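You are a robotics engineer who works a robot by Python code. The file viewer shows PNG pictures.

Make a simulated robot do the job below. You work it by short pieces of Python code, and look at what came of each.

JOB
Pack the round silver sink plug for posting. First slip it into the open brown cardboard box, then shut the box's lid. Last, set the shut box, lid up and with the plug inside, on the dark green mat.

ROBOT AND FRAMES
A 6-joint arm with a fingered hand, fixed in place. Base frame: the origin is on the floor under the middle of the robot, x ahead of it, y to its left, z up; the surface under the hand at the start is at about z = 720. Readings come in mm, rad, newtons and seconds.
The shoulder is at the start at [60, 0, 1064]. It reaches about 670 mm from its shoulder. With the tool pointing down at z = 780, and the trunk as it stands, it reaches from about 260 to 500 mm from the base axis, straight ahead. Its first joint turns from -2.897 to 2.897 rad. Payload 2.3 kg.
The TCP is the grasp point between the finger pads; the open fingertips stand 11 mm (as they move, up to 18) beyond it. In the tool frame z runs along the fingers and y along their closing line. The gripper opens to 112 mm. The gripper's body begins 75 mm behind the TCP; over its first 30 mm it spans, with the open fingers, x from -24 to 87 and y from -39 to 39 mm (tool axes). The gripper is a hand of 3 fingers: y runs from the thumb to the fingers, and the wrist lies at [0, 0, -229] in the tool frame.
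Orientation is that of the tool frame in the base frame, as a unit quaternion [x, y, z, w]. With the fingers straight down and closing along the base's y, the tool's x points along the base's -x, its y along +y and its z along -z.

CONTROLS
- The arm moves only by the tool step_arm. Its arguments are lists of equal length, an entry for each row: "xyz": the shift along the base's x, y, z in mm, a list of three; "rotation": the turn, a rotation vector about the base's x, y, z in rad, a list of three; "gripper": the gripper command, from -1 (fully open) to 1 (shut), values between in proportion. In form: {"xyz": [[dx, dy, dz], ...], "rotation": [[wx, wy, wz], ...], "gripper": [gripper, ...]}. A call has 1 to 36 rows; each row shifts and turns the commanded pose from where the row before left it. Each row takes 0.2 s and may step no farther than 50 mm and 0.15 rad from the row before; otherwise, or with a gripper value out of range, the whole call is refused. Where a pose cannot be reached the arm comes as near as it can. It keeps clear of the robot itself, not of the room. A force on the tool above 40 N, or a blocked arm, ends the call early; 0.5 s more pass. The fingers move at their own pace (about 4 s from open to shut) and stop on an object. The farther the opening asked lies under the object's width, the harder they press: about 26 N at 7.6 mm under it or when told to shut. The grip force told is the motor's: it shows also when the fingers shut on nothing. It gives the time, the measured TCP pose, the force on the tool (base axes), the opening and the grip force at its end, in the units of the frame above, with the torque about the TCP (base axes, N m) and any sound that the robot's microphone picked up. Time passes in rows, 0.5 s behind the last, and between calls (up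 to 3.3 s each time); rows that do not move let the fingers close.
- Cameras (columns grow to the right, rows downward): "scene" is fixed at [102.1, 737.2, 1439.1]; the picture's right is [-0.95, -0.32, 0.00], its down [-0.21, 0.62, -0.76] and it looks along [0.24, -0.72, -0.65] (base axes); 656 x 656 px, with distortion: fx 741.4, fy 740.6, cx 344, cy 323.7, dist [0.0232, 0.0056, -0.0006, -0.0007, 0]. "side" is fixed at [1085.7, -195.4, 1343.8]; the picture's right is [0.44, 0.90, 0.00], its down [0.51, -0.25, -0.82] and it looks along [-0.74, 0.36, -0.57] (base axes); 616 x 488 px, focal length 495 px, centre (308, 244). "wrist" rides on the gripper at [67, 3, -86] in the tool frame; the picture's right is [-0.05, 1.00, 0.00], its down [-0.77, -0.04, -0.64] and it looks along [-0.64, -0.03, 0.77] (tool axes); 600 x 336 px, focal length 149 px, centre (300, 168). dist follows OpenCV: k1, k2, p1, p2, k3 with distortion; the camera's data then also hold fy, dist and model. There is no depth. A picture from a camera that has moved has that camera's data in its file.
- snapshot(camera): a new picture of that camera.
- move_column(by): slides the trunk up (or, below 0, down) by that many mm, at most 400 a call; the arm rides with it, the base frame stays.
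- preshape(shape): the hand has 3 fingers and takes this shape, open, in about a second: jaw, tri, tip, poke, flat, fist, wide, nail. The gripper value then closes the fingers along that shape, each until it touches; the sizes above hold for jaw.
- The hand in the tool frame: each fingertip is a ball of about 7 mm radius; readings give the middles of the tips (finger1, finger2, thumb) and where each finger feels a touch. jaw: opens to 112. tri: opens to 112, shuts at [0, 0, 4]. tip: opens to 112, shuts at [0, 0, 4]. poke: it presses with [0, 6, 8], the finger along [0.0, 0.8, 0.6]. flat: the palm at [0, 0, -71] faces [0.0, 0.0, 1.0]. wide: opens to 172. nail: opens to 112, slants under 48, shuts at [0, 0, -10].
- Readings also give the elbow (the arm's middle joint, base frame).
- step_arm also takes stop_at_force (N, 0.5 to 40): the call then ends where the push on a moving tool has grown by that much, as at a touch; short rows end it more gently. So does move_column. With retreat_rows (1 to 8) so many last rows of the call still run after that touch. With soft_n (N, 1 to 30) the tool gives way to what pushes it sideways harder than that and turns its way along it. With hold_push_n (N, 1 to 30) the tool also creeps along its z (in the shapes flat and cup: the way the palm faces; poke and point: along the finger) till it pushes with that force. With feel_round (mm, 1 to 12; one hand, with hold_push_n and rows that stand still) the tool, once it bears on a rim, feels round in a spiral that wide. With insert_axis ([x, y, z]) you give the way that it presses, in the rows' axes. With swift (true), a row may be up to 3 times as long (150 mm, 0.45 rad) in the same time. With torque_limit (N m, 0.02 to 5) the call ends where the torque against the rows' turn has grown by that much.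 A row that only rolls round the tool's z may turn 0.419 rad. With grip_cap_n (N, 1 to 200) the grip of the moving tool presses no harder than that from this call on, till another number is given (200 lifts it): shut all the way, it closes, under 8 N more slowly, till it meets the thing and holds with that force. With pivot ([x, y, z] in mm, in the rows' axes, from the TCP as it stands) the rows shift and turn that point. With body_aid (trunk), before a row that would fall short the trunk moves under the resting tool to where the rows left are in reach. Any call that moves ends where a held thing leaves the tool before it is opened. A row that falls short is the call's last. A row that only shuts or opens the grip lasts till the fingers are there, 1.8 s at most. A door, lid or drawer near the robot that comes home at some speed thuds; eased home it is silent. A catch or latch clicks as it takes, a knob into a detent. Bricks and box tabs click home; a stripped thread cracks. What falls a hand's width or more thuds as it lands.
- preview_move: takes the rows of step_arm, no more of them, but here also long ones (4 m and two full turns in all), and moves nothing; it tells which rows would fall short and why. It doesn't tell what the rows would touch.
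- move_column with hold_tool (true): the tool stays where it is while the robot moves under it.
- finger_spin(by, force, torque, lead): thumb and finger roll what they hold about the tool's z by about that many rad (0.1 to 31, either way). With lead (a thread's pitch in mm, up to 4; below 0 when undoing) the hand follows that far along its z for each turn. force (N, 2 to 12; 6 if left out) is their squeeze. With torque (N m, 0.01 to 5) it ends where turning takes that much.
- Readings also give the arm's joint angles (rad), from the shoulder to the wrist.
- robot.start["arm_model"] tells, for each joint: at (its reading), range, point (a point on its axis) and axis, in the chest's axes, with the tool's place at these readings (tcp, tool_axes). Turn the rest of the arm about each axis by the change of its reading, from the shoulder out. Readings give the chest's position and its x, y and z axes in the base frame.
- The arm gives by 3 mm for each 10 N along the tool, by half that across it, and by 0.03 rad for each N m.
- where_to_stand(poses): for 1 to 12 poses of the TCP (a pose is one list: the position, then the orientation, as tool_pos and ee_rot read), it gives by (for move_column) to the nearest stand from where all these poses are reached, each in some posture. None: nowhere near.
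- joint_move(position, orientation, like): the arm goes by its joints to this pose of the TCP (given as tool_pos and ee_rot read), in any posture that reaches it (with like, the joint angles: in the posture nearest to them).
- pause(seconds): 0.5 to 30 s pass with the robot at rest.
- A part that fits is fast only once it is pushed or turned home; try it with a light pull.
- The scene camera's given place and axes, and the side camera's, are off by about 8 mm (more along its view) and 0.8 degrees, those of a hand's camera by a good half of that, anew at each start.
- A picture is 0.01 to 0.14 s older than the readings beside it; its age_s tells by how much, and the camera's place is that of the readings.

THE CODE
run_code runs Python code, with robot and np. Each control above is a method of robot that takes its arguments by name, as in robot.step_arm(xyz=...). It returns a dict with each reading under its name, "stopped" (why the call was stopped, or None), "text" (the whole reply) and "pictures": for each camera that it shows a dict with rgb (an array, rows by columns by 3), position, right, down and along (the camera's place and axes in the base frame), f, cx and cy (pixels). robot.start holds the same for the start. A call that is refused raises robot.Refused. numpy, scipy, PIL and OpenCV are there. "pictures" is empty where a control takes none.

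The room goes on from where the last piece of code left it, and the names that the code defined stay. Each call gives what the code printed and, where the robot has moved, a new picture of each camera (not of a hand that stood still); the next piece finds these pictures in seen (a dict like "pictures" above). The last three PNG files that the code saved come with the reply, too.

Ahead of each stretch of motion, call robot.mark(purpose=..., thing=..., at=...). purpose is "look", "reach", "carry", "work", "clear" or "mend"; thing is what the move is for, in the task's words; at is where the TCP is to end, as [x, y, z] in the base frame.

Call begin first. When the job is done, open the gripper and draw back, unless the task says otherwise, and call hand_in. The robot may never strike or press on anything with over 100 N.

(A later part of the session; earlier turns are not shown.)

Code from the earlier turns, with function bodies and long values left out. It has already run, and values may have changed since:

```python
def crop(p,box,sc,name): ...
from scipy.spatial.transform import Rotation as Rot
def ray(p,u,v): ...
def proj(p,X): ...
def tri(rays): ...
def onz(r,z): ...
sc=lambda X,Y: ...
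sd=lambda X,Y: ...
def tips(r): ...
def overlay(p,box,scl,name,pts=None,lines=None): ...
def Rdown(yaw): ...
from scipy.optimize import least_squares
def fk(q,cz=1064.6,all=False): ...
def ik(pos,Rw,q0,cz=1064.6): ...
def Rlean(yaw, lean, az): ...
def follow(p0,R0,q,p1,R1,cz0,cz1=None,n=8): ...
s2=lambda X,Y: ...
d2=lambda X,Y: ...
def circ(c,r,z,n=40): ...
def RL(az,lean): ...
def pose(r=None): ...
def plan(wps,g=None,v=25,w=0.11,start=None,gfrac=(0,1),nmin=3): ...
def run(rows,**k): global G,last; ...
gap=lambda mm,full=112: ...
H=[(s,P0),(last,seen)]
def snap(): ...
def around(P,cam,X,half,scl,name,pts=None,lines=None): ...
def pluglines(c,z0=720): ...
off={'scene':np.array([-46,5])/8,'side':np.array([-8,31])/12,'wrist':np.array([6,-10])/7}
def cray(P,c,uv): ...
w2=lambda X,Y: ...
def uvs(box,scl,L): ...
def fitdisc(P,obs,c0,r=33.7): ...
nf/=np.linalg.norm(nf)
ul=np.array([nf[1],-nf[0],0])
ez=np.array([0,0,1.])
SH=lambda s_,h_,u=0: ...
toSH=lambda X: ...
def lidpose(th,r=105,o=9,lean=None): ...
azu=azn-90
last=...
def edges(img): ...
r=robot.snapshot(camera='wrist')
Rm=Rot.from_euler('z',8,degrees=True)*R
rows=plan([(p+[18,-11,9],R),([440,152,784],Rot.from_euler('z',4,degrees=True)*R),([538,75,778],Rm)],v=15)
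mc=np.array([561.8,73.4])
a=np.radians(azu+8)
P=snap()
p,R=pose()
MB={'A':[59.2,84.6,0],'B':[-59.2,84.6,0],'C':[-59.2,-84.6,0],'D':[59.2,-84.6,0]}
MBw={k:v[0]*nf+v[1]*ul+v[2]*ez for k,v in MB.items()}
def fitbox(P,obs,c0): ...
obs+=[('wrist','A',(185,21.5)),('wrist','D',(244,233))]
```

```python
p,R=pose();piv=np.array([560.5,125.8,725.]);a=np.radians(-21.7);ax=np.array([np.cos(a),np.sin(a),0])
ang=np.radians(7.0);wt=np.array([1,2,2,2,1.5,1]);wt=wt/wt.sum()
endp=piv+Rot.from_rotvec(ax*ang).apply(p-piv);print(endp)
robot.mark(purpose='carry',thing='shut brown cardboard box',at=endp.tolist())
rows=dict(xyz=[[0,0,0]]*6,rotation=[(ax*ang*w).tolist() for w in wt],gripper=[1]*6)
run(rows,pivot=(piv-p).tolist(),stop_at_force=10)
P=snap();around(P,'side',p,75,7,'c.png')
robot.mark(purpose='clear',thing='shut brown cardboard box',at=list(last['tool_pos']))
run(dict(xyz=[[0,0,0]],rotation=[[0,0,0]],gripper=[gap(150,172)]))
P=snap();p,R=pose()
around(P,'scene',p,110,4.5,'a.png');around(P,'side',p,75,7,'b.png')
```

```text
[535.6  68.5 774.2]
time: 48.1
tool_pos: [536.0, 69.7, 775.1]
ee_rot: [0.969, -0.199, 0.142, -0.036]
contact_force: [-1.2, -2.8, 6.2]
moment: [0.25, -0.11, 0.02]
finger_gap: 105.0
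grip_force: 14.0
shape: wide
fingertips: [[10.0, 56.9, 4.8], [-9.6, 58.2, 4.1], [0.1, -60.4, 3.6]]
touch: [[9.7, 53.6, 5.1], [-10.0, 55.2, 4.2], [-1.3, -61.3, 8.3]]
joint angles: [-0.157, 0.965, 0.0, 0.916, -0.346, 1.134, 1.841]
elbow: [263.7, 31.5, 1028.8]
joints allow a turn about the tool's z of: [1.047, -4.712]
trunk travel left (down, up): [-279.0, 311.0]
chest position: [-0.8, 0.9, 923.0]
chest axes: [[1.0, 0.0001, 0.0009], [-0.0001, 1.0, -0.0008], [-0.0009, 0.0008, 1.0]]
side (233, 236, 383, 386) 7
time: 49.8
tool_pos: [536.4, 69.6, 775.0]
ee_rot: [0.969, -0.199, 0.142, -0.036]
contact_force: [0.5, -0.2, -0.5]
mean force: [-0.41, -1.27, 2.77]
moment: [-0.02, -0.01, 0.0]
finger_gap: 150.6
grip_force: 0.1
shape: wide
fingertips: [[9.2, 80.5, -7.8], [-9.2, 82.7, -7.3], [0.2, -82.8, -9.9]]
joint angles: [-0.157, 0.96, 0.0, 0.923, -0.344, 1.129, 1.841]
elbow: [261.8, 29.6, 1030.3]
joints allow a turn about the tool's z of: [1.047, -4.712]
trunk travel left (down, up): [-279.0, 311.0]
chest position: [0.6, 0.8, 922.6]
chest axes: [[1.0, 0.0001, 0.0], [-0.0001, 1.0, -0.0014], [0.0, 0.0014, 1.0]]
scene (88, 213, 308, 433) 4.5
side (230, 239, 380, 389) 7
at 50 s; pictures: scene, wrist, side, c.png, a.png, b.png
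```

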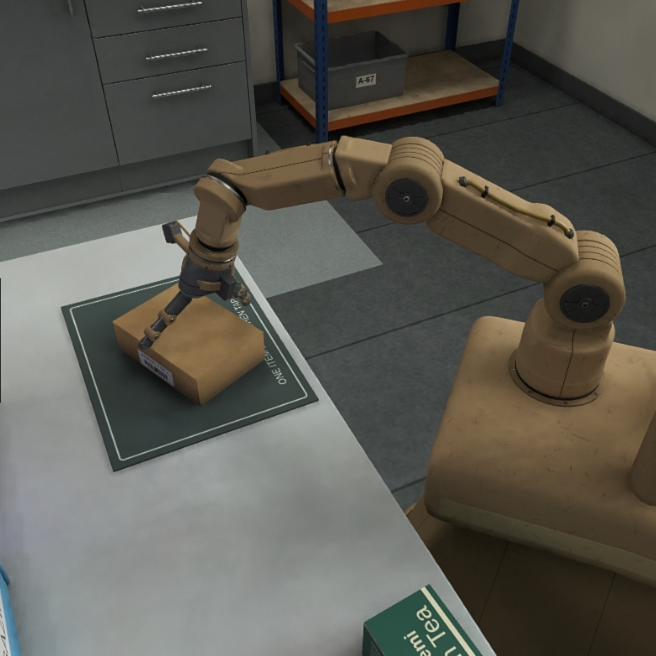

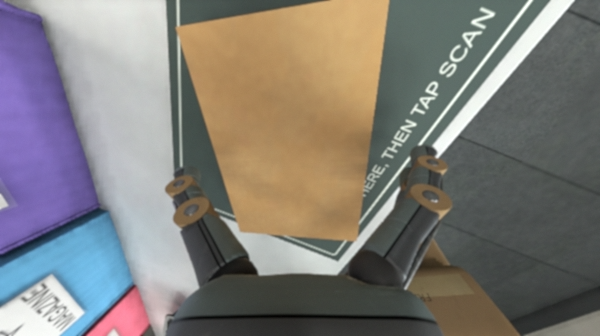

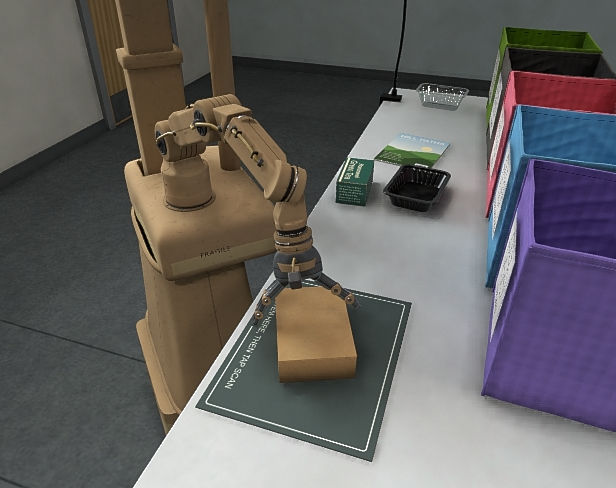

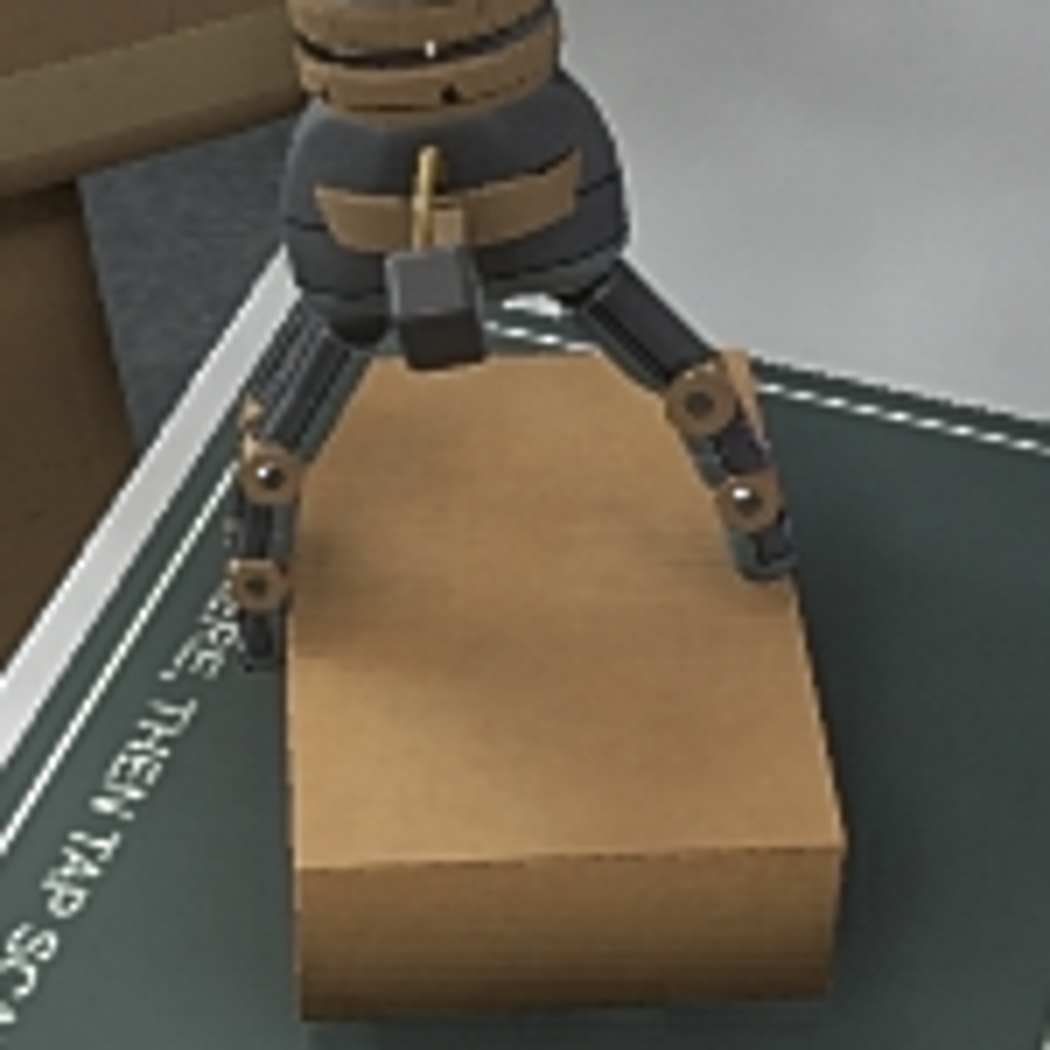

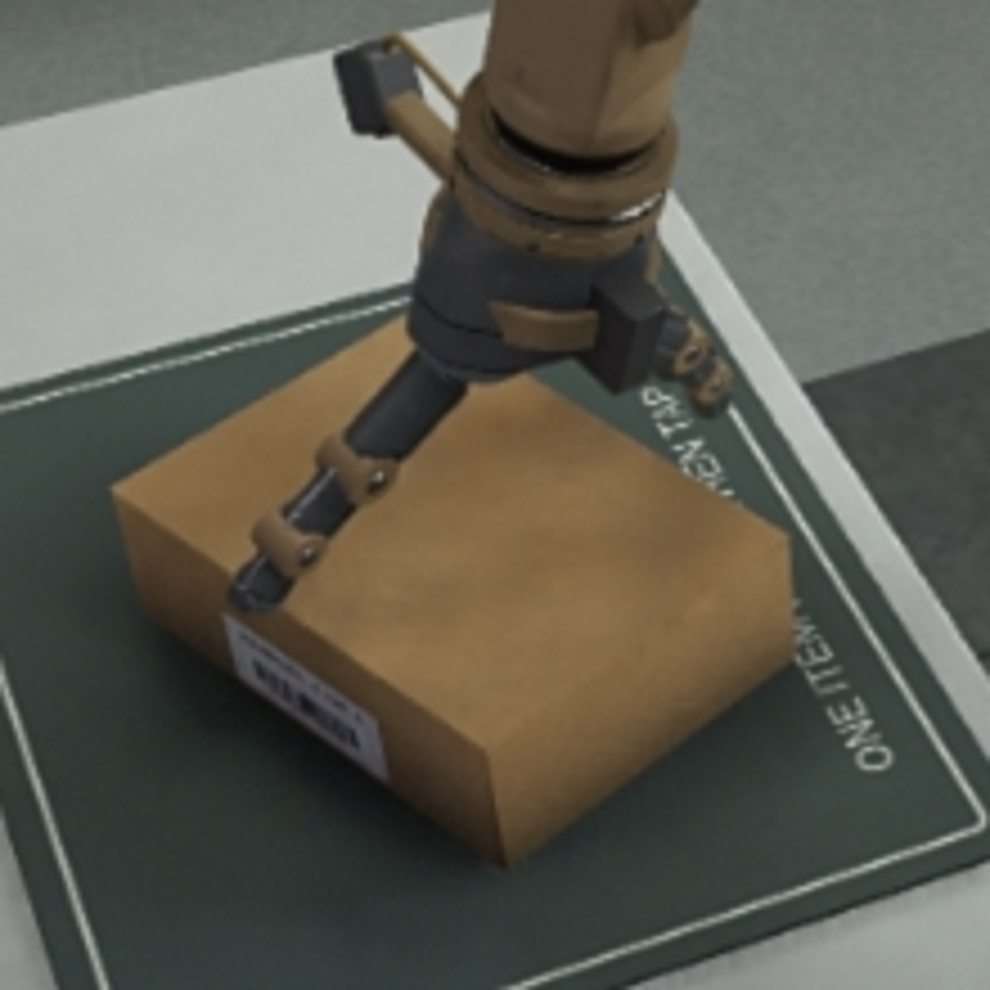

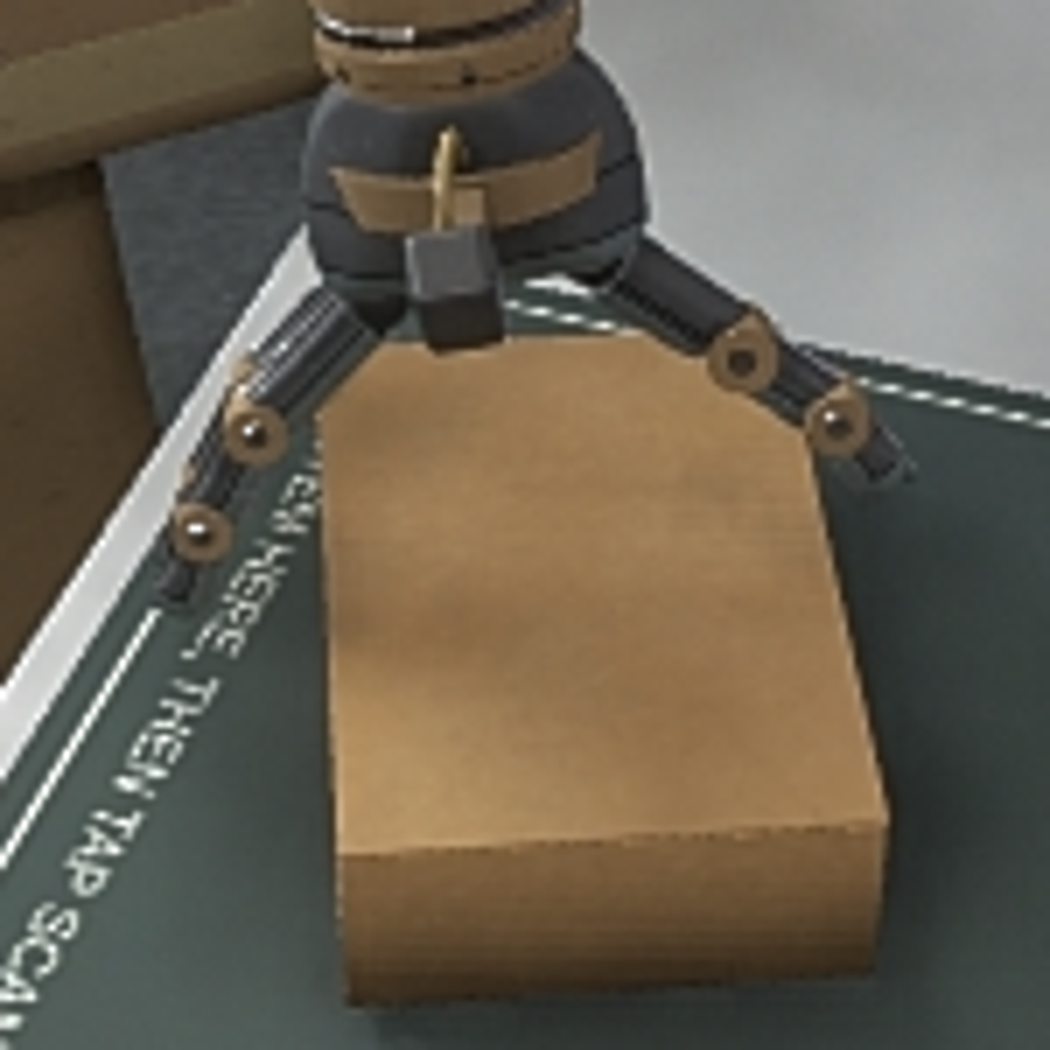

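```python
p,R=pose();end=np.array([470,62,900.])
robot.mark(purpose='clear',thing='shut brown cardboard box',at=end.tolist())
rows=plan([(p+[-12,0,45],R),(end,R)],g=-1,v=20)
pv=robot.preview_move(**rows);print(pv['text'])
if 'every row' in pv['text']: run(rows)
P=snap()
around(P,'scene',[547,80,750],100,5,'a.png');around(P,'side',[547,80,750],65,8,'b.png')
obs=[('scene',k,uv) for k,uv in zip(['A','D','C','Db','Cb','Ab'],uvs((88,213),4.5,[(110,487),(488,750),(789,540),(510,870),(795,655),(143,615)]))]
obs+=[('side',k,uv) for k,uv in zip(['A','B','Ab','Bb'],uvs((230,239),7,[(889,818),(337,855),(873,972),(346,1005)]))]
for k,v in fitbox(P,obs,[540,75,780]).items(): print(k,v,round((v[:2]-mc)@[.7071,-.7071]),round((v[:2]-mc)@[.7071,.7071]))
```

```text
every row is in reach
fingertips at the last pose, as now bent (base frame): [[446.0, -17.0, 896.0], [428.0, -10.0, 891.0], [497.0, 138.0, 915.0]]
time: 52.2
tool_pos: [468.8, 60.2, 897.0]
ee_rot: [0.969, -0.199, 0.139, -0.033]
contact_force: [-1.2, 1.0, -0.2]
moment: [0.0, -0.03, 0.01]
finger_gap: 171.4
grip_force: 0.1
shape: wide
fingertips: [[10.0, 93.0, -18.5], [-10.1, 93.1, -17.5], [-0.4, -93.5, -18.5]]
joint angles: [-0.166, 0.497, 0.0, 1.189, -0.433, 1.386, 1.758]
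elbow: [194.3, 23.0, 1108.5]
joints allow a turn about the tool's z of: [1.222, -4.712]
trunk travel left (down, up): [-279.0, 311.0]
chest position: [0.4, 0.8, 922.6]
chest axes: [[1.0, 0.0, 0.0003], [0.0, 1.0, -0.0014], [-0.0003, 0.0014, 1.0]]
scene (90, 240, 290, 440) 5
side (249, 262, 379, 392) 8
centre top [543.3  75.9 772. ] tilt 1.0 rms 0.95
A [643.3 101.5 773.8] 38 78
B [601.6  -9.3 772.5] 87 -30
C [443.3  50.4 770.2] -68 -100
D [485.1 161.2 771.5] -116 8
Ab [644.1 101.7 726.3] 38 78
Bb [602.3  -9.1 725.1] 87 -30
Cb [444.1  50.7 722.7] -67 -99
Db [485.8 161.4 724. ] -116 9
at 52 s; pictures: scene, wrist, side, a.png, b.png
```

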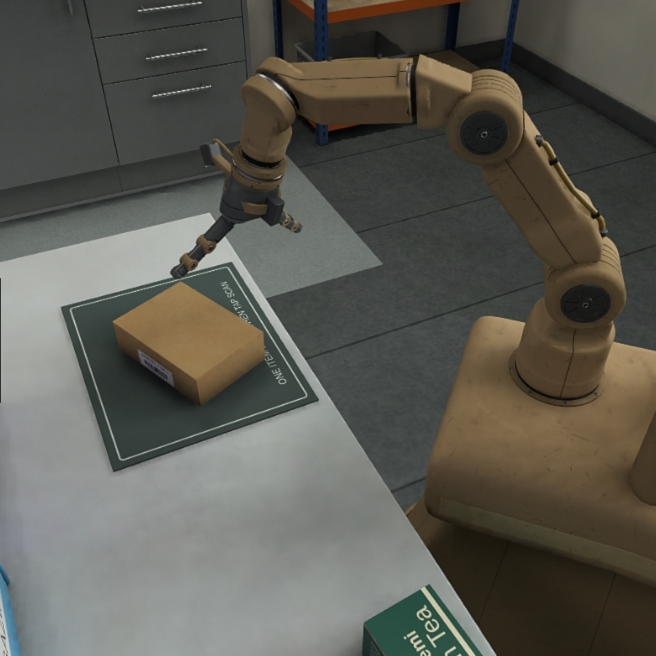

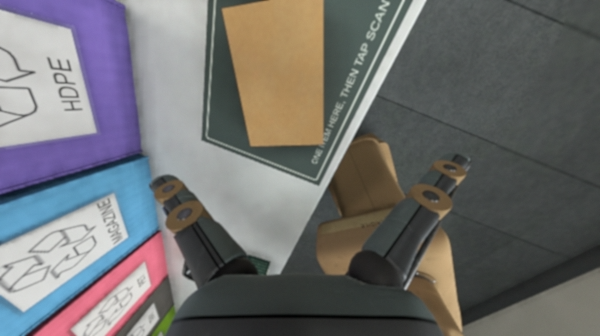

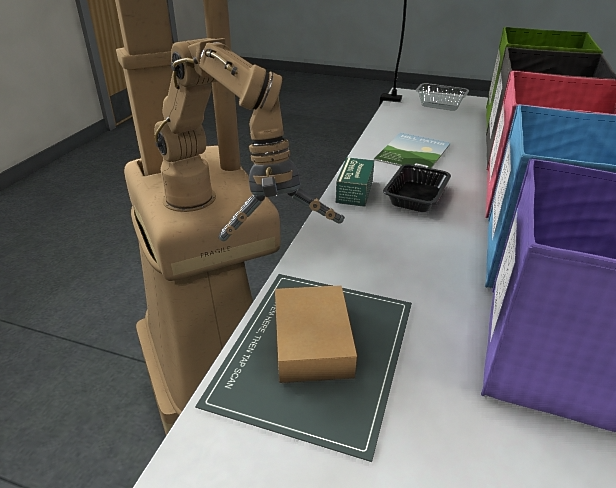

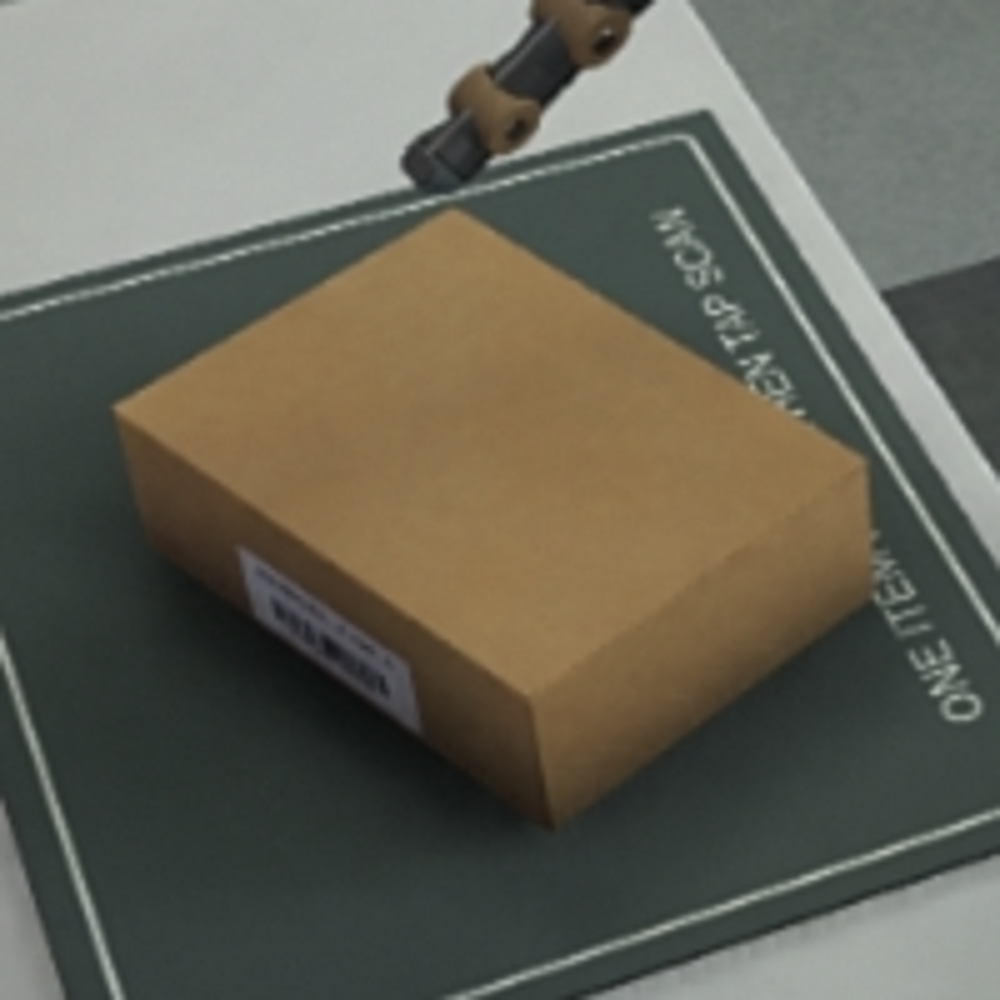

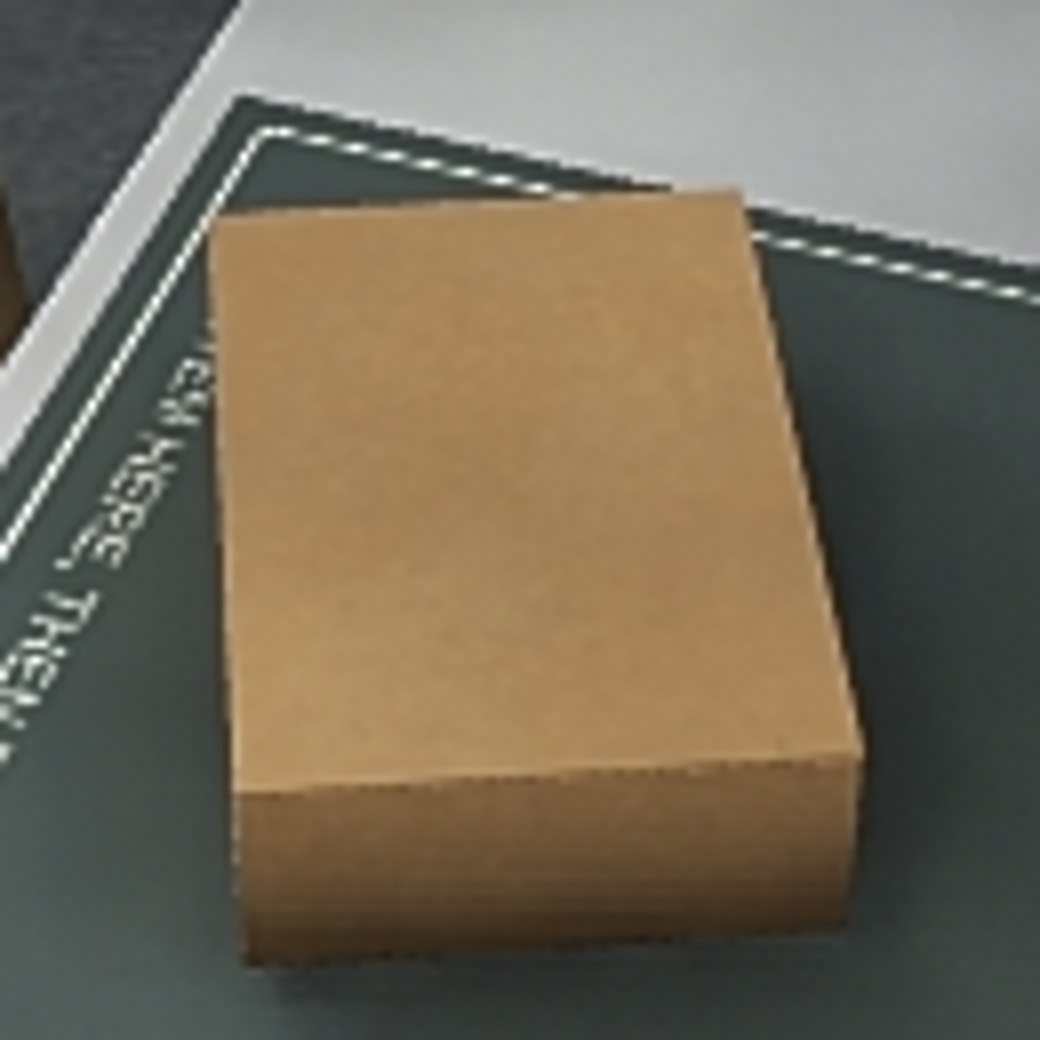

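Request:
hand_in()

```text
Handed in.
```

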